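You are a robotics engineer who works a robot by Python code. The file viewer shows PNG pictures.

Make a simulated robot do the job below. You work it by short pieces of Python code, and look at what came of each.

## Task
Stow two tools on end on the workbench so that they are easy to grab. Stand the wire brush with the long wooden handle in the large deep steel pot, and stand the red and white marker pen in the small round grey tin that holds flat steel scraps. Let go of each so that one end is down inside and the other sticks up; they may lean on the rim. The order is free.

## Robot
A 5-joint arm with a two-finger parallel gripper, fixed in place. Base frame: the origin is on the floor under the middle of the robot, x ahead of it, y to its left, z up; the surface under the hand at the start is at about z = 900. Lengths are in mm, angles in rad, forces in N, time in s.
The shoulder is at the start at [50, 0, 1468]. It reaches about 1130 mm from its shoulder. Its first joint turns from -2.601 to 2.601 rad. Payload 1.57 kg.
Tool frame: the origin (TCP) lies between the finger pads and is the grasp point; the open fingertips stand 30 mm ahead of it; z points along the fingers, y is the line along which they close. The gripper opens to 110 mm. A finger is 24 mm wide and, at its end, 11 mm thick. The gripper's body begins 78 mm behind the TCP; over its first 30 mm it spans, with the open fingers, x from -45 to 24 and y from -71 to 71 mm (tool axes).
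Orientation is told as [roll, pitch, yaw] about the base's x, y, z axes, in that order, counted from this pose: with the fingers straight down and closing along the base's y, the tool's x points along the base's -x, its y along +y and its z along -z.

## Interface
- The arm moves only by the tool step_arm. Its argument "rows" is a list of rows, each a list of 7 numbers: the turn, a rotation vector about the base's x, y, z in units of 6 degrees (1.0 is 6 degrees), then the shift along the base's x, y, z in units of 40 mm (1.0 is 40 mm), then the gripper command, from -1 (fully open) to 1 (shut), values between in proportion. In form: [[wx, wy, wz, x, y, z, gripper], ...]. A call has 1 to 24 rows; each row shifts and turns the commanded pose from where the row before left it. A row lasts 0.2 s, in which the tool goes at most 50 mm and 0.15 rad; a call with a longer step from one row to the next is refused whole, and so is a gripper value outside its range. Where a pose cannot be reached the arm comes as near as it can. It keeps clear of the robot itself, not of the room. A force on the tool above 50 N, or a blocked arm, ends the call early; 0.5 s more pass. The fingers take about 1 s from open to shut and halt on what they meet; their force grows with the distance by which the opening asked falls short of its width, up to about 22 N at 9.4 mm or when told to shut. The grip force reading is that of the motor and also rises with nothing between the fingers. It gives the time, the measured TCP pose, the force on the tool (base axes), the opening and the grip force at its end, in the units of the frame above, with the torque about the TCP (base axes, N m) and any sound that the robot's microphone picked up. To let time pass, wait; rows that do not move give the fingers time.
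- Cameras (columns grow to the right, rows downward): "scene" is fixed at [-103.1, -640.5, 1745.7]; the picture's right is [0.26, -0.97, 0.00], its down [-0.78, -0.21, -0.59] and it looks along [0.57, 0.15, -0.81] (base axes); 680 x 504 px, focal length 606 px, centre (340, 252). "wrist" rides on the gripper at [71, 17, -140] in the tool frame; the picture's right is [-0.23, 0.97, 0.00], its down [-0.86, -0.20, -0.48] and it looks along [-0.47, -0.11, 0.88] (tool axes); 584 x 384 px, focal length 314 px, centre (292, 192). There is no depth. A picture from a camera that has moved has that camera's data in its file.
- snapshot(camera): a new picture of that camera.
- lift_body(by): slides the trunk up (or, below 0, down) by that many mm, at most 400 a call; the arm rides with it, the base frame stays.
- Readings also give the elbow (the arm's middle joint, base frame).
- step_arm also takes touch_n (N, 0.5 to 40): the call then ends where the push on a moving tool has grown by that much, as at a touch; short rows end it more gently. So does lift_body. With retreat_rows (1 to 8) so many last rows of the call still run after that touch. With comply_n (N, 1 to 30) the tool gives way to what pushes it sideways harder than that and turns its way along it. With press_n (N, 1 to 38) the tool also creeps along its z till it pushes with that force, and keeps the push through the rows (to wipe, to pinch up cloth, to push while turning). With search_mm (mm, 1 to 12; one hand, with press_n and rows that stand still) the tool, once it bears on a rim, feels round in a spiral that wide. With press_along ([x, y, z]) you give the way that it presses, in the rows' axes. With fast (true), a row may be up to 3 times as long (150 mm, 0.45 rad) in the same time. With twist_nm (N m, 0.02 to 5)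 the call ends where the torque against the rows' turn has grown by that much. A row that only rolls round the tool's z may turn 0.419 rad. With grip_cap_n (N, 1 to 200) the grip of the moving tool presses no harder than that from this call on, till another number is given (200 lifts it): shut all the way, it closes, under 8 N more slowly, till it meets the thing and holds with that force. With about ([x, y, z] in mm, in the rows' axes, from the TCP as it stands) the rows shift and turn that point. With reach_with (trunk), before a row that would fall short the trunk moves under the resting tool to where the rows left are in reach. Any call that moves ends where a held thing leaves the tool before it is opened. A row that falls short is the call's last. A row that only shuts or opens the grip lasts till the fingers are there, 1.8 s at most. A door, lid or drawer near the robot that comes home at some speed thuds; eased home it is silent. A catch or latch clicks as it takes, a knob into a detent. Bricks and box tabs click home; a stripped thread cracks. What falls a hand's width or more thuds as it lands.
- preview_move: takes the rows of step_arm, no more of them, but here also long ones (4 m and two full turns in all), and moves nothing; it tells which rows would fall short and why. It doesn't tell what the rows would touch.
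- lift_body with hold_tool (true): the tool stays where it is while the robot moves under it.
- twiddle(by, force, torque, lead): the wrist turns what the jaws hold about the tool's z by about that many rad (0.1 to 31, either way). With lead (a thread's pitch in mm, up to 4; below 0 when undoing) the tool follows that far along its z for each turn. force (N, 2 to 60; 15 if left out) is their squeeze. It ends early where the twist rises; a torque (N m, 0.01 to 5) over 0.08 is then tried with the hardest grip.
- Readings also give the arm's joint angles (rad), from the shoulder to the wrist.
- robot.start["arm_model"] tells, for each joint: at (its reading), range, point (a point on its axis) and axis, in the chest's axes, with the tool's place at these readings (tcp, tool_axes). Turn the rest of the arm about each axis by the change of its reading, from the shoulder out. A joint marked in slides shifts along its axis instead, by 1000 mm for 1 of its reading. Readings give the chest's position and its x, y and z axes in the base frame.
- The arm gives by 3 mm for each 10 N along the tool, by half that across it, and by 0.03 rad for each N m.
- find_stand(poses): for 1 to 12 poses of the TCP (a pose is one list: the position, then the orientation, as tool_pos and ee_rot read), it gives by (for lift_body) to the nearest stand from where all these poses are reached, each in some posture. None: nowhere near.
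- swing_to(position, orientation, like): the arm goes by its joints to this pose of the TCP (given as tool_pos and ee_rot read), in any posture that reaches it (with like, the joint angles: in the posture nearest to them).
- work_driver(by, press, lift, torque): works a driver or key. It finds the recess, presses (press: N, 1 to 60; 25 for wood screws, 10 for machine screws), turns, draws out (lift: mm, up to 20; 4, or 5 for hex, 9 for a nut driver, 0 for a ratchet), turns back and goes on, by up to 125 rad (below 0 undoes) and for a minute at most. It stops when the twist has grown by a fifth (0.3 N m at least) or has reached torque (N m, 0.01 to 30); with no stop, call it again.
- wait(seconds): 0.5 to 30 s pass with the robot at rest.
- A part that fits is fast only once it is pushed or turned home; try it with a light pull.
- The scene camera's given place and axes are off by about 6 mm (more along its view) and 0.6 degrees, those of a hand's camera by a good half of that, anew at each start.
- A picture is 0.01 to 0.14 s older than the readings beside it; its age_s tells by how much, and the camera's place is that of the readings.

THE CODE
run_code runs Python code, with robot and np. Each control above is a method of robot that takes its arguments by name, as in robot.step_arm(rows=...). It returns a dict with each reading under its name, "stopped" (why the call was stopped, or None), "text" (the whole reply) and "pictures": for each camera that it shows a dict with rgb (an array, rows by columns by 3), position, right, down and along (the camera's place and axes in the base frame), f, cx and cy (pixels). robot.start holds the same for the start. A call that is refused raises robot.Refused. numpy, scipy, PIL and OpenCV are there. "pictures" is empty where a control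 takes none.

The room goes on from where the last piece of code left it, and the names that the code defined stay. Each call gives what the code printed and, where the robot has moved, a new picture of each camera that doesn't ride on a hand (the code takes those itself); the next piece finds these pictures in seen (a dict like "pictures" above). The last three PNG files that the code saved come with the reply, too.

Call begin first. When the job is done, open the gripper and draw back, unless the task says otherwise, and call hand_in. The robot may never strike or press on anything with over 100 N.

Request:
begin()

```text
The code runs in /workdir/runs/start0.
time: 0.0
tool_pos: [483.3, -337.2, 1229.8]
ee_rot: [0.002, 0.0, -0.001]
contact_force: [-0.2, 0.1, 0.4]
torque: [0.03, -0.04, 0.02]
finger_gap: 110.0
gripper_force: 0.0
joint angles: [0.663, 0.0, 0.0, 0.03, 0.0, -1.571, -0.663]
elbow: [403.3, -276.3, 1469.8]
trunk travel left (down, up): [-963.0, 7.0]
chest position: [-0.3, 0.2, 1467.4]
chest axes: [[1.0, 0.0, 0.0001], [0.0, 1.0, 0.0], [-0.0001, 0.0, 1.0]]
at 0 s; pictures: scene
```

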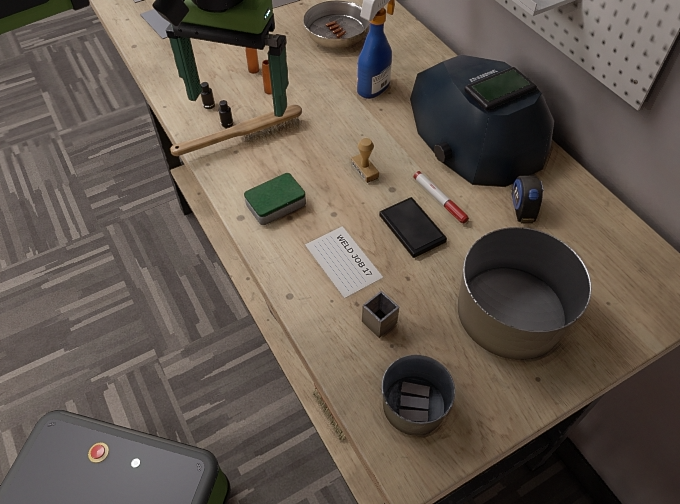

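```python
import pprint, json
from PIL import Image
s=robot.start
for k,v in s.items():
    if k!='pictures': print(k, v)
def save(p,name,scale=1,box=None):
    im=Image.fromarray(p['rgb'])
    if box: im=im.crop(box)
    if scale!=1: im=im.resize((int(im.width*scale),int(im.height*scale)),Image.LANCZOS)
    im.save(name)
r=robot.snapshot(camera='wrist')
w0=r['pictures']['wrist']
print({k:v for k,v in w0.items() if k!='rgb'})
save(w0,'w0.png',2)
s0=s['pictures']['scene']
print({k:v for k,v in s0.items() if k!='rgb'})
save(s0,'s0.png',2)
```

```text
stopped None
text time: 0.0
tool_pos: [483.3, -337.2, 1229.8]
ee_rot: [0.002, 0.0, -0.001]
contact_force: [-0.2, 0.1, 0.4]
torque: [0.03, -0.04, 0.02]
finger_gap: 110.0
gripper_force: 0.0
joint angles: [0.663, 0.0, 0.0, 0.03, 0.0, -1.571, -0.663]
elbow: [403.3, -276.3, 1469.8]
trunk travel left (down, up): [-963.0, 7.0]
chest position: [-0.3, 0.2, 1467.4]
chest axes: [[1.0, 0.0, 0.0001], [0.0, 1.0, 0.0], [-0.0001, 0.0, 1.0]]
time 0.0
tool_pos [483.3, -337.2, 1229.8]
ee_rot [0.002, 0.0, -0.001]
contact_force [-0.2, 0.1, 0.4]
torque [0.03, -0.04, 0.02]
finger_gap 110.0
gripper_force 0.0
joint angles [0.663, 0.0, 0.0, 0.03, 0.0, -1.571, -0.663]
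elbow [403.3, -276.3, 1469.8]
trunk travel left (down, up) [-963.0, 7.0]
chest position [-0.3, 0.2, 1467.4]
chest axes [[1.0, 0.0, 0.0001], [0.0, 1.0, 0.0], [-0.0001, 0.0, 1.0]]
arm_model {'at': [0.66305, 0.0, 0.0, 0.0295, 0.0, -1.5708, -0.66305], 'range': [[-2.56563, 2.56563], [0.0, 0.0], [0.0, 0.0], [0.0, 0.38397], [-2.86234, 2.86234], [-2.00713, 2.00713], [-3.00197, 3.00197]], 'point': [[50.2, 0.0, -109.9], [50.2, 0.0, 0.1], [365.4, -246.2, 0.1], [404.4, -276.7, 0.1], [404.4, -276.7, 0.1], [483.2, -338.2, 0.1], [483.2, -338.2, -64.9]], 'axis': [[-0.0001, 0.0, -1.0], [0.0, 0.0, 0.0], [0.0, 0.0, 0.0], [0.7881, -0.6156, -0.0001], [0.7881, -0.6156, -0.0001], [-0.6156, -0.7881, 0.0001], [-0.0002, 0.0, -1.0]], 'slides': [False, False, False, True, False, False, False], 'tcp': [483.2, -338.2, -237.9], 'tool_axes': [[-1.0, 0.0001, 0.0002], [0.0001, 1.0, 0.0], [-0.0002, 0.0, -1.0]]}
{'position': array([ 410.9, -321.7, 1368.6]), 'right': array([2.268e-01, 9.739e-01, 7.000e-04]), 'down': array([ 0.8553, -0.1996,  0.4783]), 'along': array([ 0.466 , -0.1079, -0.8782]), 'f': 313.5, 'cx': 292.0, 'cy': 192.0, 'age_s': 0.021}
{'position': array([-103.1, -640.5, 1745.7]), 'right': array([ 0.2557, -0.9668,  0.    ]), 'down': array([-0.7809, -0.2065, -0.5896]), 'along': array([ 0.57  ,  0.1508, -0.8077]), 'f': 605.9, 'cx': 340.0, 'cy': 252.0, 'age_s': 0.044}
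at 0 s; pictures: w0.png, s0.png
```

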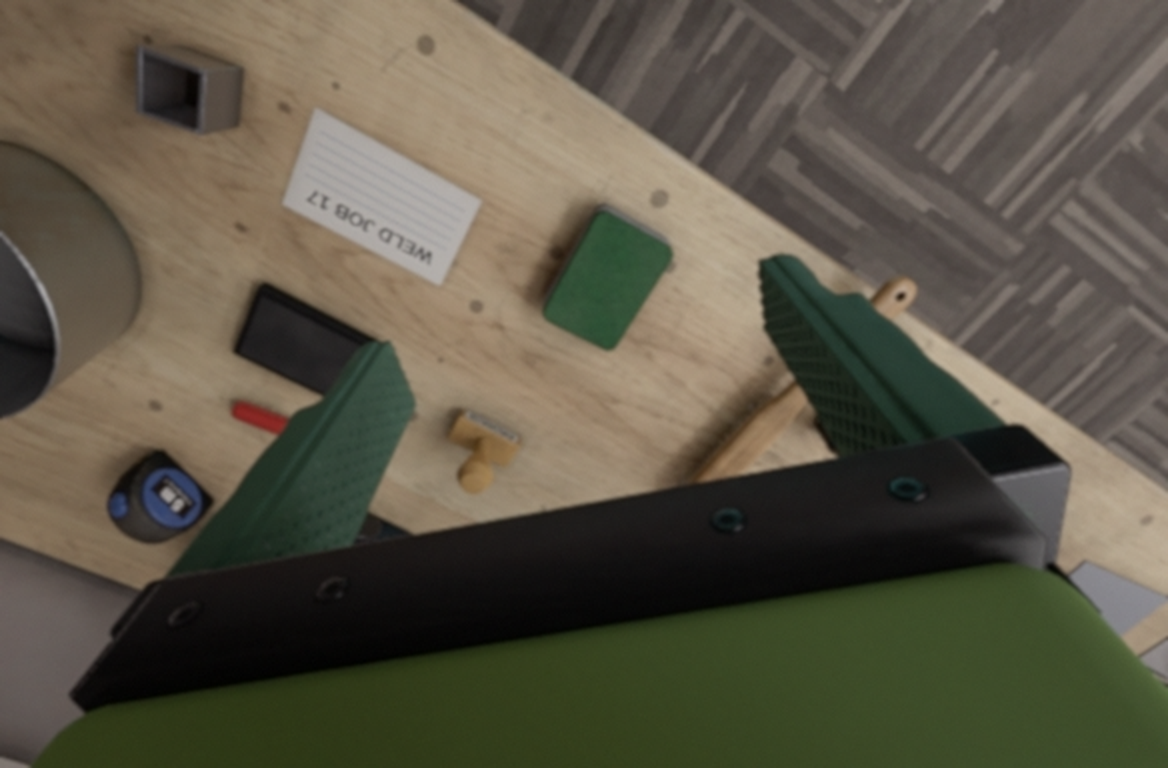

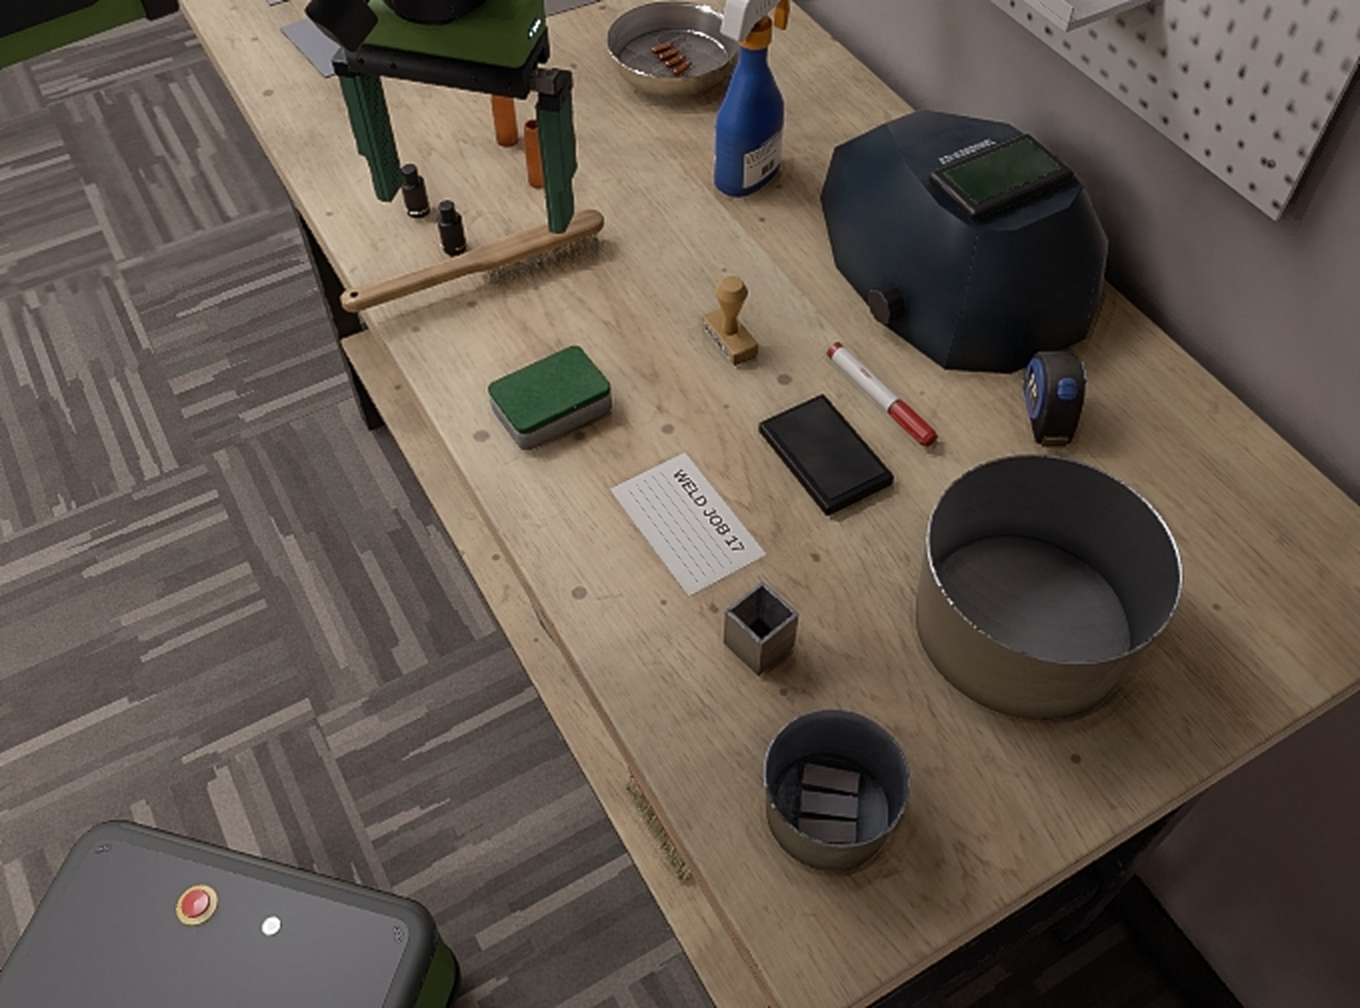

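```python
from scipy.spatial.transform import Rotation as Rot
np.set_printoptions(precision=1,suppress=True)
def ray(p,u,v):
    d=np.array(p['along'])+(u-p['cx'])/p['f']*np.array(p['right'])+(v-p['cy'])/p['f']*np.array(p['down'])
    return np.array(p['position'],float),d/np.linalg.norm(d)
def bp(p,u,v,z=900):
    o,d=ray(p,u,v); return o+d*(z-o[2])/d[2]
def proj(p,X):
    d=np.array(X)-np.array(p['position']); a=d@p['along']
    return np.array([p['cx']+p['f']*(d@p['right'])/a,p['cy']+p['f']*(d@p['down'])/a])
def tri(*obs):
    A=np.zeros((3,3));b=np.zeros(3)
    for p,u,v in obs:
        o,d=ray(p,u,v);M=np.eye(3)-np.outer(d,d);A+=M;b+=M@o
    X=np.linalg.solve(A,b)
    return X,[float(np.round(np.linalg.norm(proj(p,X)-[u,v]),1)) for p,u,v in obs]
for n,a,b in [('card1',(611,489),(481,202)),('card2',(684,453),(442,285)),('card3',(766,553),(283,205)),('card4',(692,595),(317,108)),('hole',(352,297),(900,297)),('knot',(579,593),(427,45)),('knot2',(481,436),(659,198)),('markercap',(932,440),(236,410))]:
    print(n,tri((s0,a[0]/2,a[1]/2),(w0,b[0]/2,b[1]/2)))
for n,u,v,z in [('brush end',343,300,925),('brush head',603,220,935),('marker tail',832,348,908),('marker cap',933,441,908),('potbase',1030,620,900),('tinbase',830,805,900)]:
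    print(n,bp(s0,u/2,v/2,z))
print(robot.preview_move(rows=[[0,0,0,0,0,-3,-1]])['text'])
save(s0,'a.png',5,(150,70,330,180))
save(s0,'b.png',4,(360,210,620,450))
```

```text
card1 (array([ 494.9, -419.3,  898. ]), [0.4, 0.5])
card2 (array([ 550.7, -470. ,  896. ]), [0.9, 1.0])
card3 (array([ 464.5, -564.2,  895.9]), [0.8, 0.9])
card4 (array([ 409.2, -513.2,  893.4]), [1.4, 1.6])
hole (array([ 618.8, -133.7,  941.7]), [1.3, 1.9])
knot (array([ 388.8, -423.8,  893.5]), [0.2, 0.2])
knot2 (array([ 520.5, -290.5,  901.1]), [0.1, 0.1])
markercap (array([ 618.2, -682.4,  899.5]), [1.3, 1.3])
brush end [ 627.1 -114.1  925. ]
brush head [ 789.  -324.9  935. ]
marker tail [ 701.2 -576.3  908. ]
marker cap [ 612.7 -684.   908. ]
potbase [ 453.9 -785.5  900. ]
tinbase [ 258.2 -658.4  900. ]
would fall short: row 1 (row 1: the arm can't take that pose from this posture; short by 119.0 mm and 0.0 rad; no clear posture reaches the last pose from here; with reach_with the robot looks for a place from which the rows are in reach)
at 0 s; pictures: scene, a.png, b.png
```

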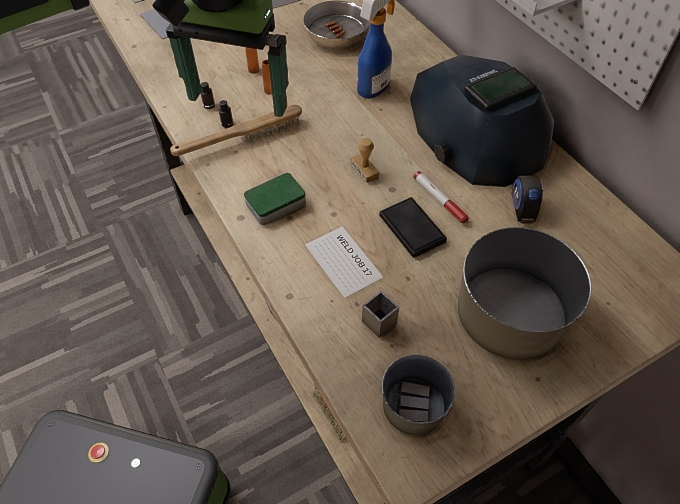

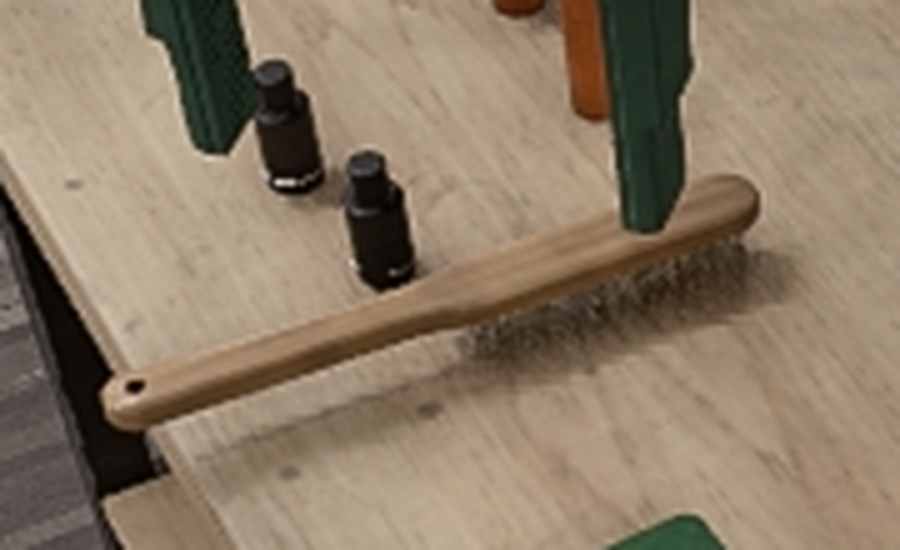

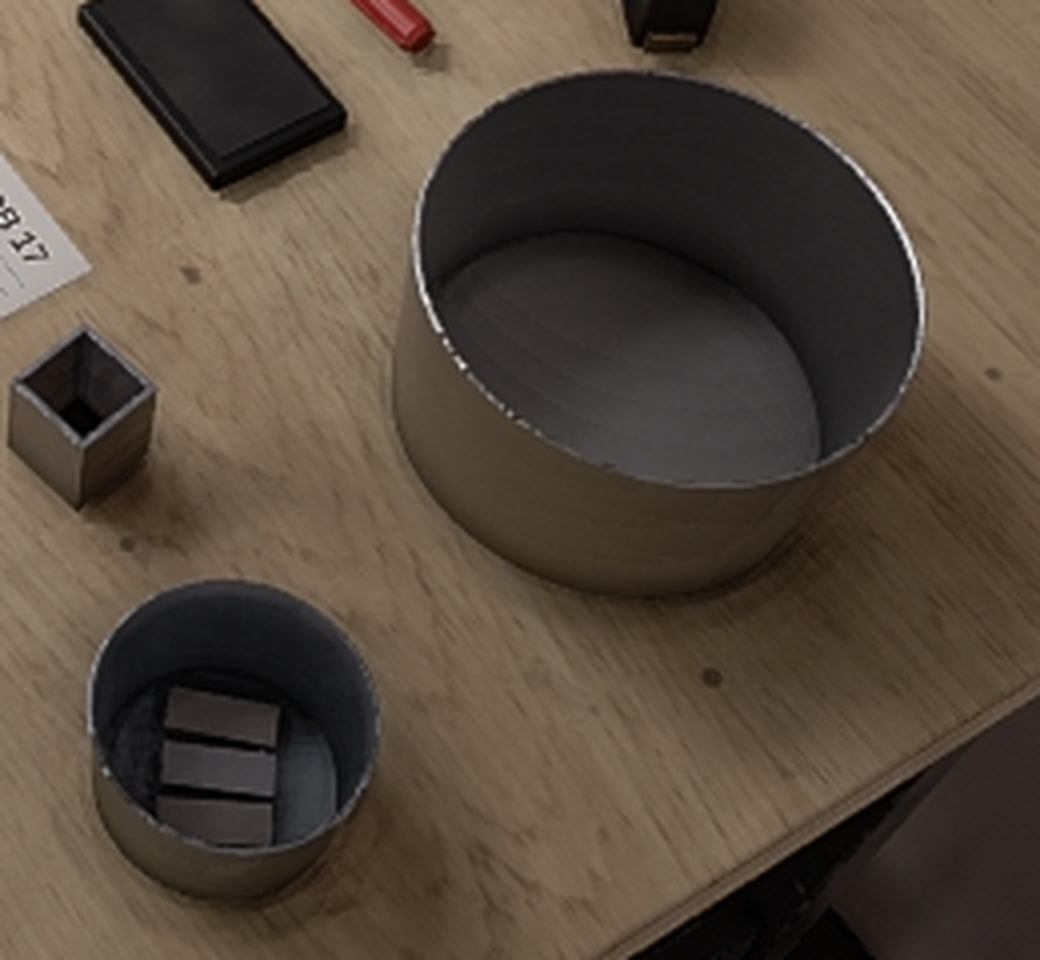

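```python
from scipy.optimize import least_squares
def circ(P):
    P=np.array(P)[:,:2];A=np.c_[2*P,np.ones(len(P))];b=(P**2).sum(1)
    x=np.linalg.lstsq(A,b,rcond=None)[0];r=np.sqrt(x[2]+x[0]**2+x[1]**2)
    return x[:2],round(r,1),round(np.std(np.linalg.norm(P-x[:2],axis=1)),1)
f=lambda L:[(360+u/4-.5,210+v/4-.5) for u,v in L]
potrim=f([(415,240),(630,70),(925,300),(730,488),(500,400),(840,150),(490,120),(830,465)])
potbase=f([(393,380),(450,500),(530,570),(660,597),(790,535),(440,285),(570,230),(750,300),(820,430)])
tinrim=f([(90,700),(225,580),(380,715),(240,852),(130,800),(340,625),(130,615),(340,815)])
tinbase=f([(110,820),(160,875),(240,898),(300,880),(112,740),(220,672),(335,780)])
print('potbase',circ([bp(s0,u,v,900) for u,v in potbase]))
for z in range(990,1051,10): print(z,circ([bp(s0,u,v,z) for u,v in potrim]))
print('tinbase',circ([bp(s0,u,v,900) for u,v in tinbase]))
for z in range(950,1001,10): print(z,circ([bp(s0,u,v,z) for u,v in tinrim]))
for n,u,v in [('edge1',180,0),('edge2',470,490),('edge3',770,1000),('far1',1360,690),('far2',900,985),('back1',1360,500),('back2',810,0),('bot1',416,210),('bot2',453,248),('stamp',730,345),('tape',1052,430),('helm',960,368),('helm',870,310),('helm',1030,368),('pad',760,432),('pad',826,400),('pad',893,482),('pad',830,515),('sq',761,672),('spray',745,180),('or1',535,183),('or2',507,140)]:
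    print(n,bp(s0,u/2,v/2,900))
```

```text
potbase (array([ 451.3, -780.1]), np.float64(84.5), np.float64(1.3))
990 (array([ 458.2, -782.6]), np.float64(93.3), np.float64(1.3))
1000 (array([ 450.8, -780.7]), np.float64(92.1), np.float64(1.3))
1010 (array([ 443.4, -778.8]), np.float64(90.8), np.float64(1.3))
1020 (array([ 436., -777.]), np.float64(89.6), np.float64(1.3))
1030 (array([ 428.5, -775.1]), np.float64(88.4), np.float64(1.2))
1040 (array([ 421.1, -773.2]), np.float64(87.1), np.float64(1.2))
1050 (array([ 413.7, -771.3]), np.float64(85.9), np.float64(1.2))
tinbase (array([ 254. , -658.8]), np.float64(42.9), np.float64(0.8))
950 (array([ 260.4, -657.7]), np.float64(50.6), np.float64(0.4))
960 (array([ 255.8, -657.4]), np.float64(50.0), np.float64(0.4))
970 (array([ 251.3, -657.2]), np.float64(49.3), np.float64(0.4))
980 (array([ 246.7, -657. ]), np.float64(48.7), np.float64(0.4))
990 (array([ 242.1, -656.8]), np.float64(48.1), np.float64(0.4))
1000 (array([ 237.6, -656.6]), np.float64(47.4), np.float64(0.4))
edge1 [1083.6  315.1  900. ]
edge2 [ 461.5 -301.8  900. ]
edge3 [ 114.1 -645.   900. ]
far1 [  455.8 -1039.2   900. ]
far2 [ 145.7 -727.1  900. ]
back1 [  648.5 -1050.9   900. ]
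back2 [1283.5 -440.6  900. ]
bot1 [ 792.3 -116.9  900. ]
bot2 [ 747.5 -175.6  900. ]
stamp [ 687.8 -480.7  900. ]
tape [ 659.8 -786.7  900. ]
helm [ 714.3 -696.9  900. ]
helm [ 768.4 -602.2  900. ]
helm [ 731.2 -760.5  900. ]
pad [ 590.  -531.9  900. ]
pad [ 642.9 -582.4  900. ]
pad [ 564.5 -656.8  900. ]
pad [ 515.3 -610.1  900. ]
sq [ 352.2 -585.8  900. ]
spray [ 927.9 -440.   900. ]
or1 [ 865.6 -223.6  900. ]
or2 [ 927. -170.  900.]
at 0 s; pictures: none, as the robot has not moved
```

```python
AM=robot.start['arm_model']
R0=np.diag([-1.,1,-1])
def Rof(rpy): return Rot.from_euler('xyz',rpy).as_matrix()@R0
def rpyof(R): return Rot.from_matrix(R@R0.T).as_euler('xyz')
def fk(q,cz):
    # q=[q0,d,q4,q5,q6]
    q0,d,q4,q5,q6=q
    A=Rot.from_euler('z',-q0).as_matrix()
    W=np.array([50,0.4,cz+0.2])+A@np.array([519.9+1000*d,0,0])
    B=A@Rot.from_euler('x',q4).as_matrix()@Rot.from_euler('y',-q5-np.pi/2).as_matrix()@R0@Rot.from_euler('z',q6).as_matrix()
    return W+237.8*B[:,2],B,W
def ik(p,R,near=None):
    W=np.array(p)-237.8*R[:,2]
    v=W[:2]-[50,0.4];q0=-np.arctan2(v[1],v[0]);d=(np.linalg.norm(v)-519.9)/1000
    A=Rot.from_euler('z',-q0).as_matrix();z=A.T@R[:,2]
    sols=[]
    for sg in (-1,1):
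        q5=sg*np.arccos(np.clip(z[0],-1,1))
        q4=np.arctan2(-z[1]*sg,z[2]*sg)
        _,B,_=fk([q0,d,q4,q5,0],0);M=B.T@R;q6=np.arctan2(M[1,0],M[0,0])
        sols.append(np.array([q0,d,q4,q5,q6]))
    if near is None: return sols,W[2]-0.2
    return min(sols,key=lambda s:np.abs(s-near)[2:].sum()),W[2]-0.2
last=robot.start
grip=-1.0
def Q(): 
    j=last['joint angles'];return np.array([j[0],j[3],j[4],j[5],j[6]])
def P(): return np.array(last['tool_pos'])
def RR(): return Rof(last['ee_rot'])
def CZ(): return last['chest position'][2]
def show(r):
    global last
    last=r
    print('stop',r['stopped'],'| pos',r['tool_pos'],'rot',r['ee_rot'],'F',r['contact_force'],'T',r['torque'],'gap',r['finger_gap'],'gf',r['gripper_force'],'q',r['joint angles'],'cz',r['chest position'][2], [l for l in r['text'].split('\n') if 'sound' in l.lower() or 'short' in l.lower()])
    return r
def rows_from(poses,g):
    rows=[]
    for (p0,Ra),(p1,Rb) in zip(poses[:-1],poses[1:]):
        w=Rot.from_matrix(Rb@Ra.T).as_rotvec()/np.radians(6)
        rows.append([*map(float,w),*map(float,(p1-p0)/40),float(g)])
    return rows
def jrows(qt,mm=25,rad=0.08):
    q=Q();cz=CZ()
    ps=[fk(q+(qt-q)*t,cz) for t in np.linspace(0,1,21)]
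    L=sum(np.linalg.norm(a[0]-b[0]) for a,b in zip(ps[:-1],ps[1:]))
    An=sum(Rot.from_matrix(a[1]@b[1].T).magnitude() for a,b in zip(ps[:-1],ps[1:]))
    n=int(max(1,np.ceil(L/mm),np.ceil(An/rad)))
    poses=[fk(q+(qt-q)*t,cz)[:2] for t in np.linspace(0,1,n+1)]
    return rows_from(poses,grip)
def run(rows,**kw):
    for i in range(0,len(rows),24):
        r=show(robot.step_arm(rows=rows[i:i+24],**kw))
        if r['stopped']: print(r['text']);break
    return r
def jmove(qt,mm=25,rad=0.08,**kw): return run(jrows(np.array(qt),mm,rad),**kw)
def lift(by,**kw): return show(robot.lift_body(by=float(by),**kw))
def snap(name,scale=2,cam='wrist',box=None):
    p=robot.snapshot(camera=cam)['pictures'][cam];save(p,name,scale,box);return p
np.set_printoptions(precision=3,suppress=True)
print(fk(Q(),CZ()),P(),RR())
print(ik(P(),RR()))
qt,cz=ik([680,-200,1229.8],Rof([0,0,np.radians(-49.7)]),Q());print(qt,cz)
rows=jrows(qt);print(len(rows),robot.preview_move(rows=rows)['text'])
run(rows)
w1=snap('w1.png')
```

```text
(array([ 483.365, -338.025, 1229.8  ]), array([[-1.,  0., -0.],
       [-0.,  1.,  0.],
       [ 0.,  0., -1.]]), array([ 483.403, -338.055, 1467.6  ])) [ 483.3 -337.2 1229.8] [[-1.     0.001  0.   ]
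 [ 0.001  1.     0.002]
 [ 0.     0.002 -1.   ]]
([array([ 0.663,  0.03 ,  0.002, -1.572, -0.662]), array([ 0.663,  0.03 , -3.14 ,  1.572,  2.48 ])], np.float64(1467.3995244001585))
[ 0.308  0.141  0.    -1.571  0.559] 1467.3999999999999
11 every row is in reach
stop None | pos [679.2, -203.0, 1229.1] rot [-0.006, 0.001, -0.867] F [0.3, -0.2, -0.3] T [0.1, 0.01, -0.02] gap 110.0 gf 0.0 q [0.311, 0.0, 0.0, 0.141, -0.003, -1.576, 0.557] cz 1467.4 []
at 3 s; pictures: scene, w1.png
```

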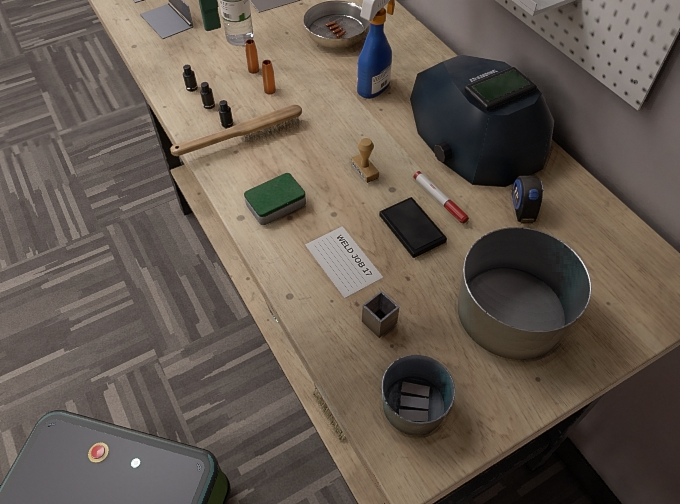

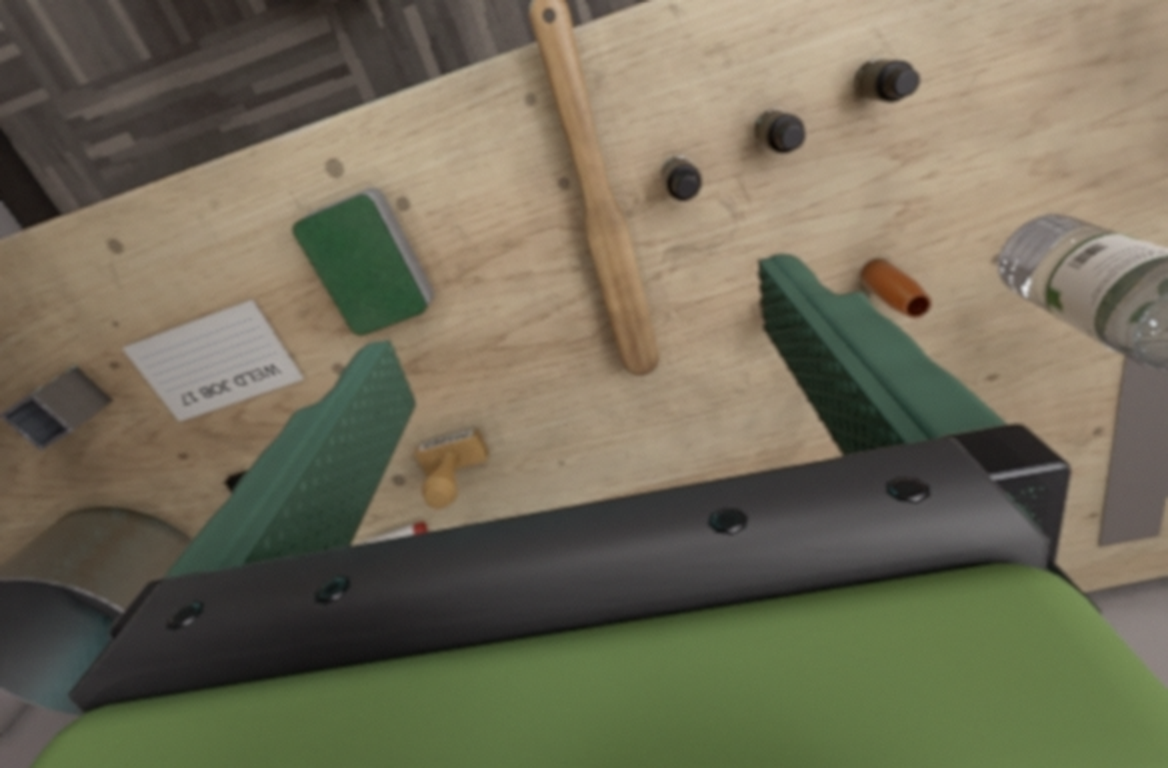

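```python
s1=seen['scene']
lift(-150)
w2=snap('w2.png')
print(tri((s0,176-.25,148.5-.25),(w0,450-.25,148.5-.25),(w1,549/2-.25,15/2-.25)))
save(s1,'a.png',5,(150,70,330,180))
```

```text
stop None | pos [679.2, -202.2, 1080.5] rot [-0.003, 0.001, -0.866] F [0.1, 0.2, 0.0] T [0.02, 0.01, 0.01] gap 110.0 gf 0.0 q [0.311, 0.0, 0.0, 0.141, -0.002, -1.574, 0.555] cz 1316.9 []
(array([ 618.651, -134.3  ,  942.323]), [1.7, 1.7, 1.1])
at 5 s; pictures: scene, w2.png, a.png
```

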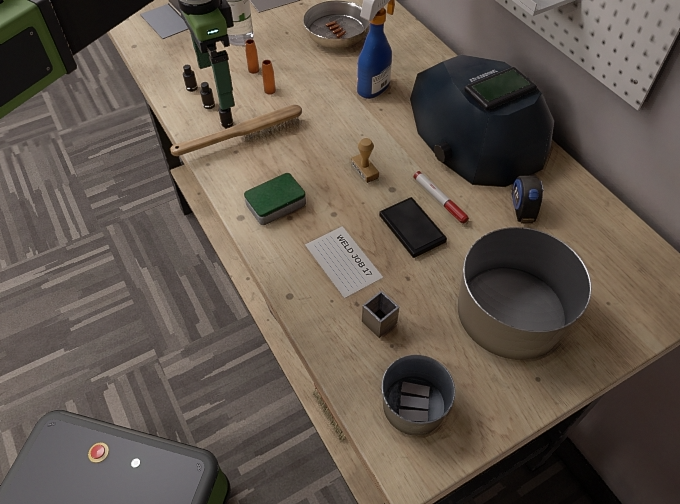

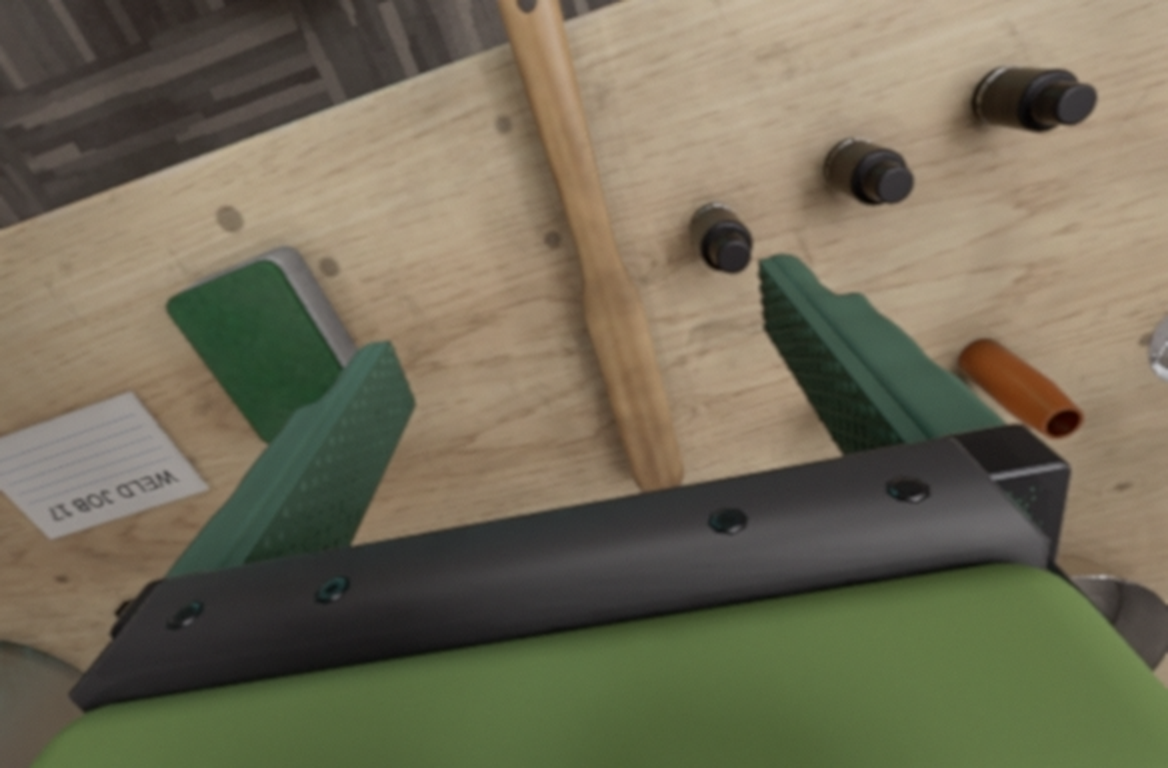

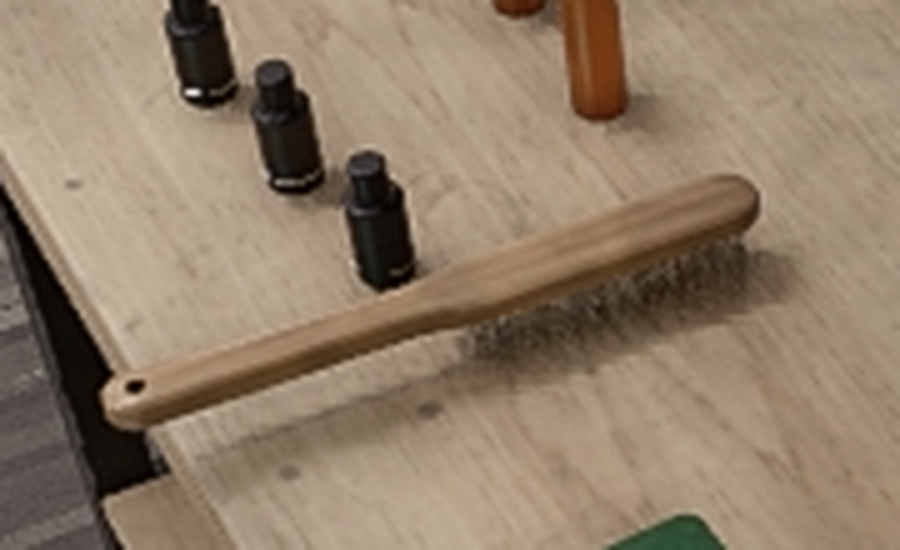

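```python
np.set_printoptions(precision=1,suppress=True)
def o2(p,u,v,sc=2,off=(0,0)): return (p,off[0]+(u+.5)/sc-.5,off[1]+(v+.5)/sc-.5)
print('hole',tri(o2(w1,549,15),o2(w2,527,2),o2(w0,900,297),o2(s1,135,386,5,(150,70))))
print('tip',tri(o2(w1,643,374),o2(s1,757,195,5,(150,70))))
print('knot',tri(o2(w1,564,183),o2(w2,553,239),o2(s1,430,409,5,(150,70))))
print('knot',tri(o2(w1,531,99),o2(w2,504,124),o2(s1,290,472,5,(150,70))))
print('knot',tri(o2(w1,334,167),o2(w2,230,218),o2(w0,659,198),o2(s0,481,436)))
print('bottle',tri(o2(w1,685,183),o2(w2,734,256),o2(s1,367,160,5,(150,70))))
for n,p,L in [('w2',w2,[(507,30),(565,30),(541,130),(586,125),(570,225),(609,215),(585,295),(636,285),(606,390),(661,375),(635,475),(682,468)]),('w1',w1,[(531,15),(569,10),(570,150),(597,145),(586,222),(620,215),(622,355),(657,348),(643,374)])]:
    X=np.array([bp(*o2(p,u,v),z=935) for u,v in L]);print(n);
    for i in range(0,len(X)-1,2): print((X[i]+X[i+1])/2,np.linalg.norm(X[i]-X[i+1]).round(1))
    print(X[-1])
```

```text
hole (array([ 618.8, -135.2,  944.8]), [0.6, 0.2, 1.8, 1.3])
tip (array([ 791.1, -321.5,  934.3]), [1.4, 1.1])
knot (array([ 671.2, -223.4,  905.8]), [0.3, 2.1, 0.9])
knot (array([ 626.7, -184.3,  905.8]), [0.6, 1.1, 0.1])
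knot (array([ 520.4, -289.9,  900.7]), [0.1, 1.1, 0.7, 0.3])
bottle (array([ 736.7, -179.4,  964.8]), [1.4, 2.8, 2.0])
w2
[ 625.  -142.3  935. ] 22.9
[ 650.5 -169.3  935. ] 19.1
[ 678.1 -198.7  935. ] 18.1
[ 702.3 -223.6  935. ] 24.7
[ 736.6 -262.1  935. ] 29.3
[ 776.7 -304.7  935. ] 26.3
[ 787.1 -296.6  935. ]
w1
[ 618.9 -133.6  935. ] 22.9
[ 671.4 -192.1  935. ] 17.9
[ 704.5 -227.1  935. ] 23.9
[ 777.  -303.8  935. ] 27.2
[ 789.1 -319.4  935. ]
at 5 s; pictures: none, as the robot has not moved
```

```python
np.set_printoptions(precision=2,suppress=True)
lift(100)
qt,cz=ik([330,-690,1180],Rof([0,0,np.radians(-110)]),Q());print(qt,cz)
rows=jrows(qt,30);print(len(rows),robot.preview_move(rows=rows[:24])['text'])
run(rows)
robot.wait(seconds=0.5)
w3=snap('w3.png')
```

```text
stop None | pos [678.9, -202.0, 1178.9] rot [-0.003, 0.001, -0.866] F [0.6, 0.3, -0.8] T [0.0, 0.02, -0.01] gap 110.0 gf 0.1 q [0.311, 0.0, 0.0, 0.141, -0.002, -1.574, 0.555] cz 1416.0 []
[ 1.19  0.23  0.   -1.57  0.73] 1417.6
21 every row is in reach
stop None | pos [329.9, -688.4, 1179.9] rot [0.004, -0.005, -1.924] F [-0.6, -0.3, 0.4] T [-0.02, -0.04, 0.01] gap 110.0 gf 0.1 q [1.185, 0.0, 0.0, 0.223, 0.0, -1.564, 0.74] cz 1417.0 []
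at 12 s; pictures: scene, w3.png
```

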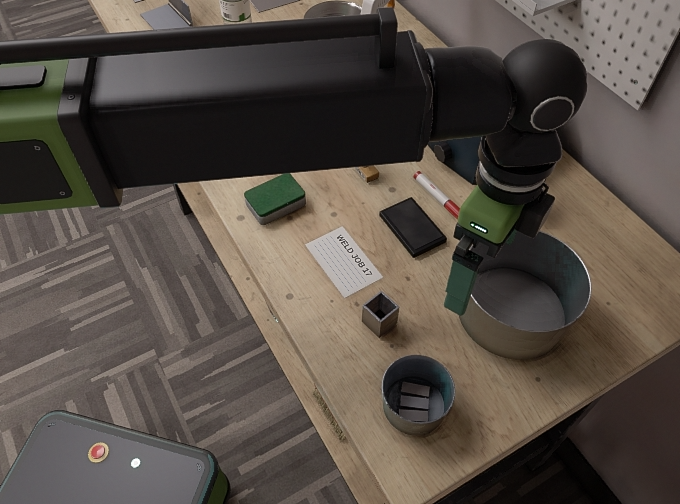

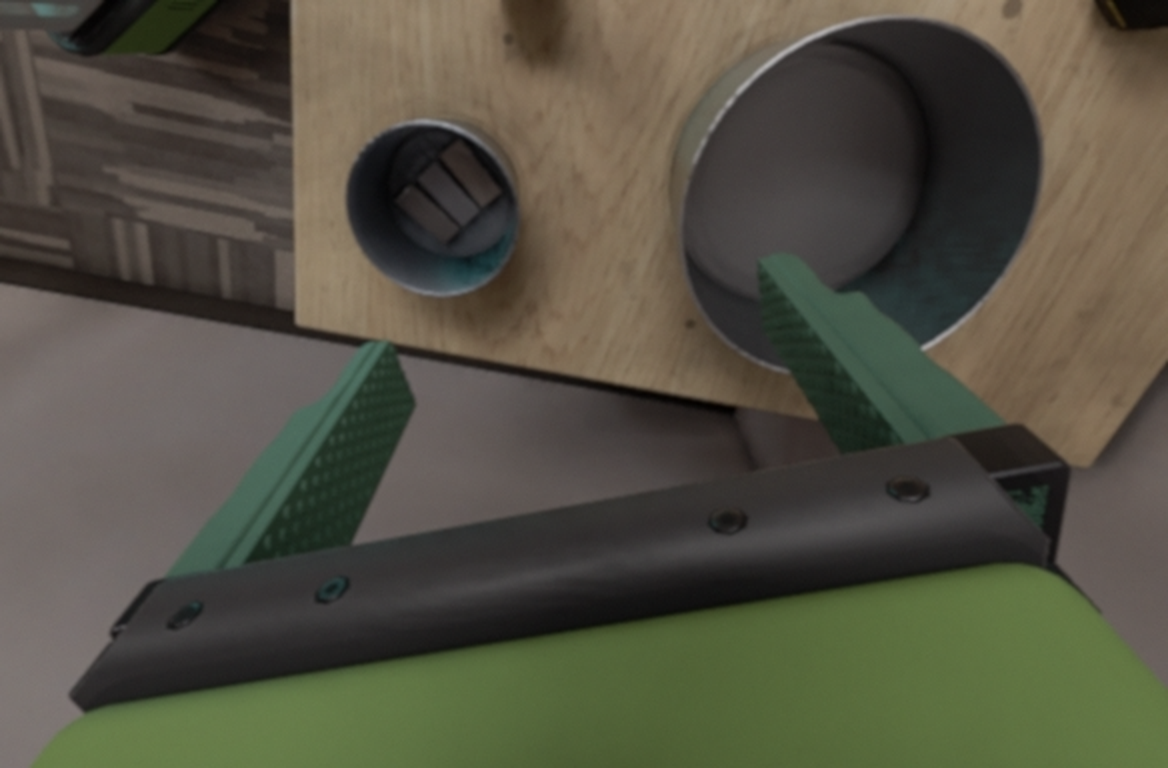

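```python
np.set_printoptions(precision=1,suppress=True)
print('wall',bp(*o2(w3,0,283),z=80),bp(*o2(w3,735,410),z=80))
def fitrim(obs,x0):
    def res(x): return [np.linalg.norm(bp(p,u,v,x[2])[:2]-x[:2])-x[3] for p,u,v in obs]
    r=least_squares(res,x0);return r.x,np.std(r.fun).round(2)
potw=[o2(w3,u,v) for u,v in [(683,220),(700,150),(760,70),(830,30),(900,18),(985,45),(1040,150),(1010,260),(940,337),(760,362),(700,300)]]
tinw=[o2(w3,u,v) for u,v in [(348,200),(372,145),(430,121),(490,148),(518,215),(495,273),(440,296),(378,268)]]
print('pot',fitrim(potw+[(s0,u,v) for u,v in potrim],[450,-780,1005,90]))
print('tin',fitrim(tinw+[(s0,u,v) for u,v in tinrim],[254,-658,965,49]))
np.set_printoptions(precision=2,suppress=True)
qt,cz=ik([250,-670,1180],Rof([0,0,np.radians(-110)]),Q())
jmove(qt)
lift(-130)
w4=snap('w4.png')
```

```text
wall [-875.4 -336.4   80. ] [  252.7 -1449.8    80. ]
pot (array([ 443.9, -774.7, 1004. ,   89.9]), np.float64(4.25))
tin (array([ 253.4, -655.9,  964.7,   48.8]), np.float64(1.52))
stop None | pos [250.7, -669.0, 1180.5] rot [0.0, 0.002, -1.923] F [-0.7, 0.0, 0.0] T [0.0, -0.01, -0.01] gap 110.0 gf 0.1 q [1.279, 0.0, 0.0, 0.178, 0.002, -1.573, 0.644] cz 1417.0 []
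stop None | pos [249.5, -669.2, 1049.2] rot [-0.001, 0.002, -1.923] F [-0.2, 1.1, -0.6] T [0.01, 0.0, -0.01] gap 110.0 gf 0.0 q [1.279, 0.0, 0.0, 0.18, 0.0, -1.573, 0.644] cz 1287.1 []
at 15 s; pictures: scene, w4.png
```

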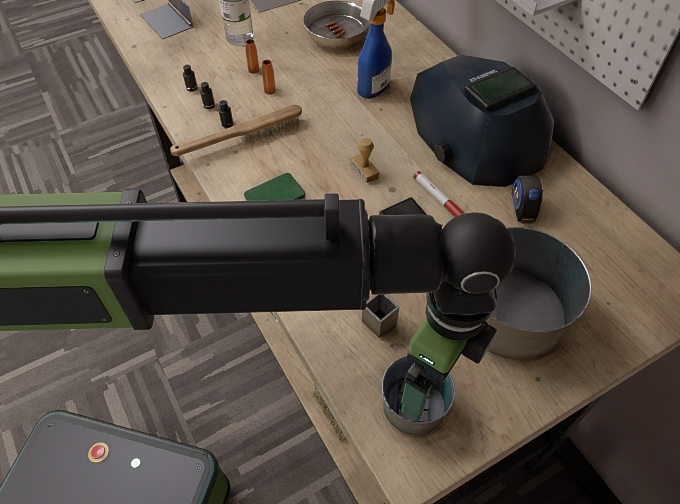

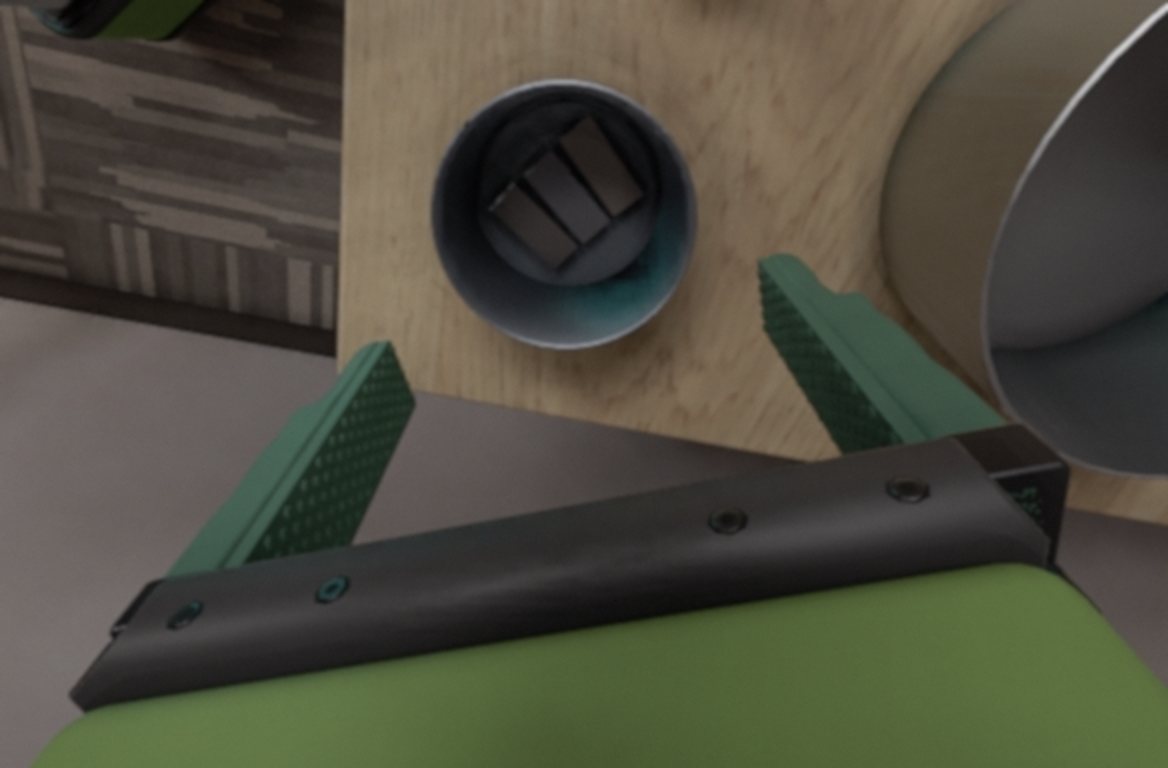

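```python
lift(170)
qt,cz=ik([660,-615,1220],Rof([0,0,np.radians(-129)]),Q());print(qt,cz)
run(jrows(qt,30))
robot.wait(seconds=0.5)
w5=snap('w5.png')
```

```text
stop None | pos [251.3, -668.8, 1220.6] rot [-0.001, 0.002, -1.923] F [0.2, 0.0, -0.5] T [0.0, 0.02, 0.02] gap 110.0 gf 0.0 q [1.279, 0.0, 0.0, 0.18, 0.0, -1.573, 0.644] cz 1457.9 []
[ 0.79  0.35  0.   -1.57  1.46] 1457.6
stop None | pos [659.0, -616.5, 1219.8] rot [-0.001, 0.005, -2.245] F [0.9, -1.1, -0.7] T [-0.01, -0.01, 0.01] gap 110.0 gf 0.1 q [0.792, 0.0, 0.0, 0.347, 0.005, -1.571, 1.454] cz 1458.0 []
at 22 s; pictures: scene, w5.png
```

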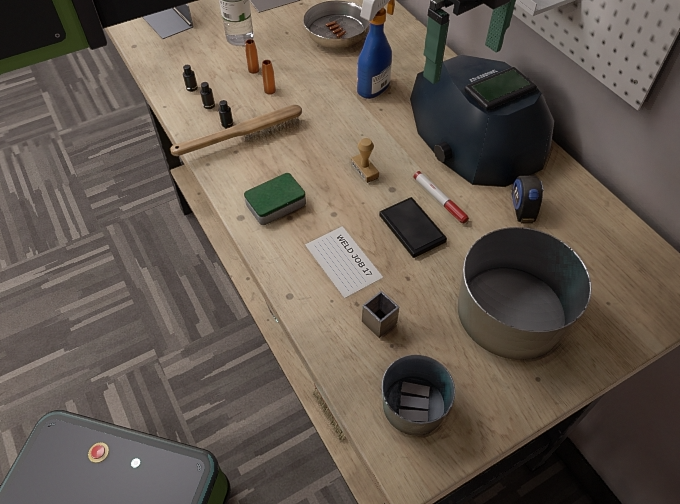

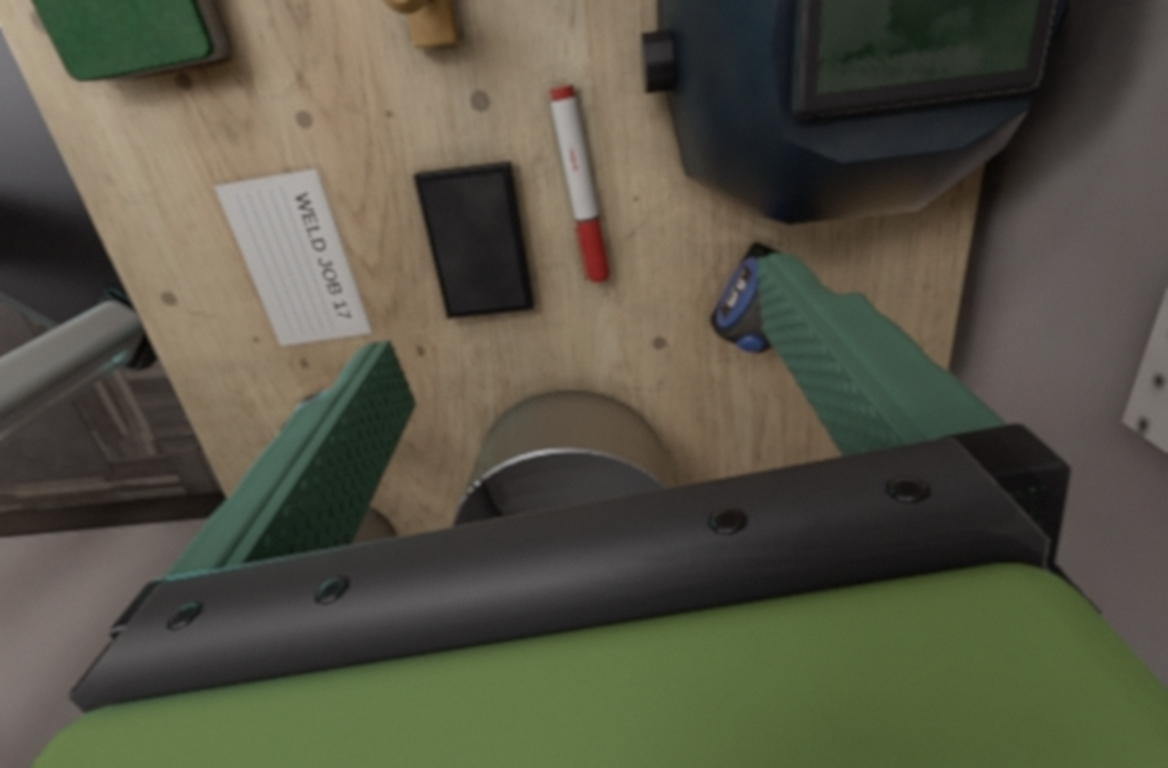

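```python
np.set_printoptions(precision=1,suppress=True)
B=lambda u,v:o2(s0,u,v,4,(360,210))
feats={
'card1':[o2(s0,611,489),o2(w0,481,202),o2(w1,253,300),o2(w2,133,392),o2(w5,216,186)],
'card2':[o2(s0,684,453),o2(w0,442,285),o2(w1,303,378),o2(w2,208,488),o2(w5,317,169)],
'card3':[o2(s0,766,553),o2(w0,283,205),o2(w1,182,420),o2(w2,50,538),o2(w5,371,333)],
'card4':[o2(s0,692,595),o2(w0,317,108),o2(w1,124,349),o2(w5,279,345)],
'kA':[o2(s0,579,593),o2(w0,427,45),o2(w1,115,246),o2(w5,169,298)],
'kB':[o2(s0,481,436),o2(w0,659,198),o2(w1,334,167),o2(w2,230,218)],
'kC':[o2(s0,668,428),o2(w0,476,306),o2(w5,304,119)],
'kD':[o2(s0,785,379),o2(w5,480,100),o2(w1,400,480)],
'kE':[o2(w0,155,405),o2(w5,659,343),o2(w3,1012,8)],
'kF':[B(190,274),o2(w0,241,227),o2(w5,421,351),o2(w1,212,456)],
'kG':[B(711,678),o2(w3,690,324)],
'kH':[B(127,544),o2(w3,509,38),o2(w0,148,39)],
'kI':[o2(w1,564,183),o2(w2,553,239),o2(s1,430,409,5,(150,70))],
'kJ':[o2(w1,531,99),o2(w2,504,124),o2(s1,290,472,5,(150,70))],
'hole':[o2(w1,549,15),o2(w2,527,2),o2(w0,900,297),o2(s1,135,386,5,(150,70))],
'sc1':[o2(w3,460,140),o2(w4,588,116),B(173,688)],
'sc2':[o2(w3,502,190),o2(w4,644,193),B(280,707)],
'sc3':[o2(w3,445,243),o2(w4,556,268),B(270,845)],
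'sc4':[o2(w3,395,200),o2(w4,488,207)],
}
def corr(p,x):
    d=x[6:12] if p['f']>400 else x[:6]
    C=np.c_[p['right'],p['down'],p['along']]
    C2=C@Rot.from_rotvec(d[3:]).as_matrix()
    return dict(p,position=np.array(p['position'])+C@d[:3],right=C2[:,0],down=C2[:,1],along=C2[:,2])
names=list(feats)
X0=np.array([tri(*feats[n])[0] for n in names])
def res(x):
    r=[*(x[:3]/3),*(x[3:6]/0.005),*(x[6:9]/6),*(x[9:12]/0.009)]
    X=x[13:].reshape(-1,3)
    for n,Xi in zip(names,X):
        for p,u,v in feats[n]: r+=list((proj(corr(p,x),Xi)-[u,v])/0.7)
        if n[0] in 'ck': r.append((Xi[2]-x[12])/0.5)
    return np.array(r)
sol=least_squares(res,np.r_[np.zeros(12),900,X0.ravel()],loss='soft_l1',x_scale='jac')
cal=sol.x[:12];print(cal[:3],np.degrees(cal[3:6]),cal[6:9],np.degrees(cal[9:12]),'bench',sol.x[12],'rms',np.std(sol.fun))
for n,Xi in zip(names,sol.x[13:].reshape(-1,3)): print(n,Xi,[np.linalg.norm(proj(corr(p,cal),Xi)-[u,v]).round(1).item() for p,u,v in feats[n]])
def oc(p,u,v,sc=2,off=(0,0)): return o2(corr(p,cal),u,v,sc,off)
cc=lambda L:[(corr(p,cal),u,v) for p,u,v in L]
tinw4=[o2(w4,u,v) for u,v in [(435,215),(467,127),(560,82),(650,117),(695,215),(660,305),(565,347),(475,308)]]
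potw4=[o2(w4,u,v) for u,v in [(1160,10),(1080,95),(1020,185),(987,310),(1010,412),(1130,473)]]
print('pot',fitrim(cc(potw+potw4+[(s0,u,v) for u,v in potrim]+[o2(w5,490,475),o2(w5,565,452),o2(w5,640,470),o2(w0,55,330),o2(w0,15,255),o2(w0,35,400)]),[450,-780,1005,90]))
print('tin',fitrim(cc(tinw+tinw4+[(s0,u,v) for u,v in tinrim]),[254,-658,965,49]))
print('tail',tri(oc(w5,562,87),oc(s0,831,347)),'cap',tri(oc(w5,598,280),oc(s0,934,442),oc(w0,234,409)))
print('knob',tri(oc(w5,645,62),oc(s0,878,306)))
print('visor corner',tri(oc(w5,795,115),oc(s0,975,215)),tri(oc(w5,1040,88),oc(s0,1075,170)))
```

```text
[ 2.9 -2.1 -3.1] [ 0.2 -0.1 -0.1] [-2.9 -0.3 12.5] [-0.2 -0.1 -0.1] bench 897.1733110315956 rms 1.8103192351862853
card1 [ 489.4 -416.2  897.4] [0.2, 0.4, 0.2, 0.2, 0.8]
card2 [ 544.1 -467.1  897.4] [0.2, 0.5, 0.3, 0.8, 0.1]
card3 [ 457.9 -560.   897.7] [0.8, 0.5, 1.4, 1.0, 0.9]
card4 [ 403.1 -508.8  897.3] [1.3, 0.5, 0.6, 2.3]
kA [ 383.8 -420.9  897.1] [0.6, 0.2, 0.5, 0.3]
kB [ 517.4 -286.8  896.9] [0.3, 0.9, 0.4, 0.3]
kC [ 568.  -445.2  897.2] [0.2, 0.6, 0.5]
kD [ 653.4 -533.3  897. ] [0.7, 0.2, 0.7]
kE [ 592.3 -748.4  897. ] [0.5, 0.7, 0.6]
kF [ 467.  -599.4  897. ] [0.2, 0.5, 0.1, 15.0]
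kG [ 339.9 -820.9  897.2] [0.1, 0.1]
kH [ 338.5 -600.3  897.1] [0.1, 0.4, 0.5]
kI [ 670.4 -219.7  897.2] [0.6, 0.4, 0.1]
kJ [ 625.2 -180.3  897.2] [0.7, 0.4, 0.1]
hole [ 617.6 -130.1  936.1] [0.5, 0.3, 0.5, 0.7]
sc1 [ 280.7 -628.6  905.8] [0.5, 0.5, 0.3]
sc2 [ 284.  -668.2  905.2] [0.3, 0.2, 0.1]
sc3 [ 231.8 -674.6  906.5] [0.2, 0.5, 0.6]
sc4 [ 223.4 -634.7  909.5] [0.1, 0.1]
pot (array([ 448. , -772.1,  996.1,   90.5]), np.float64(0.96))
tin (array([ 254.8, -651.8,  957.7,   48.9]), np.float64(0.69))
tail (array([ 694.3, -570.2,  906.5]), [1.3, 0.9]) cap (array([ 606.6, -675.3,  905.5]), [1.3, 1.2, 0.5])
knob (array([ 738.4, -603.3,  926. ]), [0.3, 0.2])
visor corner (array([ 762.5, -669.4, 1029.6]), [0.9, 0.5]) (array([ 841.4, -749.3, 1033.6]), [0.3, 0.2])
at 22 s; pictures: none, as the robot has not moved
```

```python
np.set_printoptions(precision=2,suppress=True)
G=lambda gap:1-2*gap/110
grip=G(38)
qt,cz=ik([670,-599.3,1220],Rof([0,0,np.radians(-129.8)]),Q());print(qt,cz)
jmove(qt)
run([[0,0,0,0,0,0,grip]])
lift(-120)
lift(-80,touch_n=4)
w6=snap('w6.png')
```

```text
[ 0.77  0.34  0.   -1.57  1.5 ] 1457.6
stop None | pos [671.0, -599.9, 1219.4] rot [0.0, -0.002, -2.268] F [-0.6, 0.5, 0.5] T [-0.04, -0.01, -0.02] gap 38.4 gf 0.0 q [0.768, 0.0, 0.0, 0.342, -0.003, -1.571, 1.499] cz 1458.0 []
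stop None | pos [671.1, -600.0, 1219.3] rot [0.0, -0.002, -2.268] F [0.3, 0.7, 0.0] T [0.01, -0.01, 0.01] gap 38.4 gf 0.1 q [0.768, 0.0, 0.0, 0.342, -0.003, -1.571, 1.499] cz 1458.0 []
stop None | pos [670.2, -599.4, 1098.9] rot [0.0, -0.002, -2.268] F [0.3, -0.6, 0.0] T [0.01, -0.01, 0.04] gap 38.4 gf 0.1 q [0.768, 0.0, 0.0, 0.342, -0.003, -1.571, 1.499] cz 1337.3 []
stop None | pos [670.0, -600.4, 1020.6] rot [0.0, -0.002, -2.268] F [-1.0, 0.9, -0.6] T [-0.03, 0.0, 0.0] gap 38.4 gf 0.1 q [0.766, 0.0, 0.0, 0.342, -0.003, -1.571, 1.499] cz 1257.5 []
at 31 s; pictures: scene, w6.png
```

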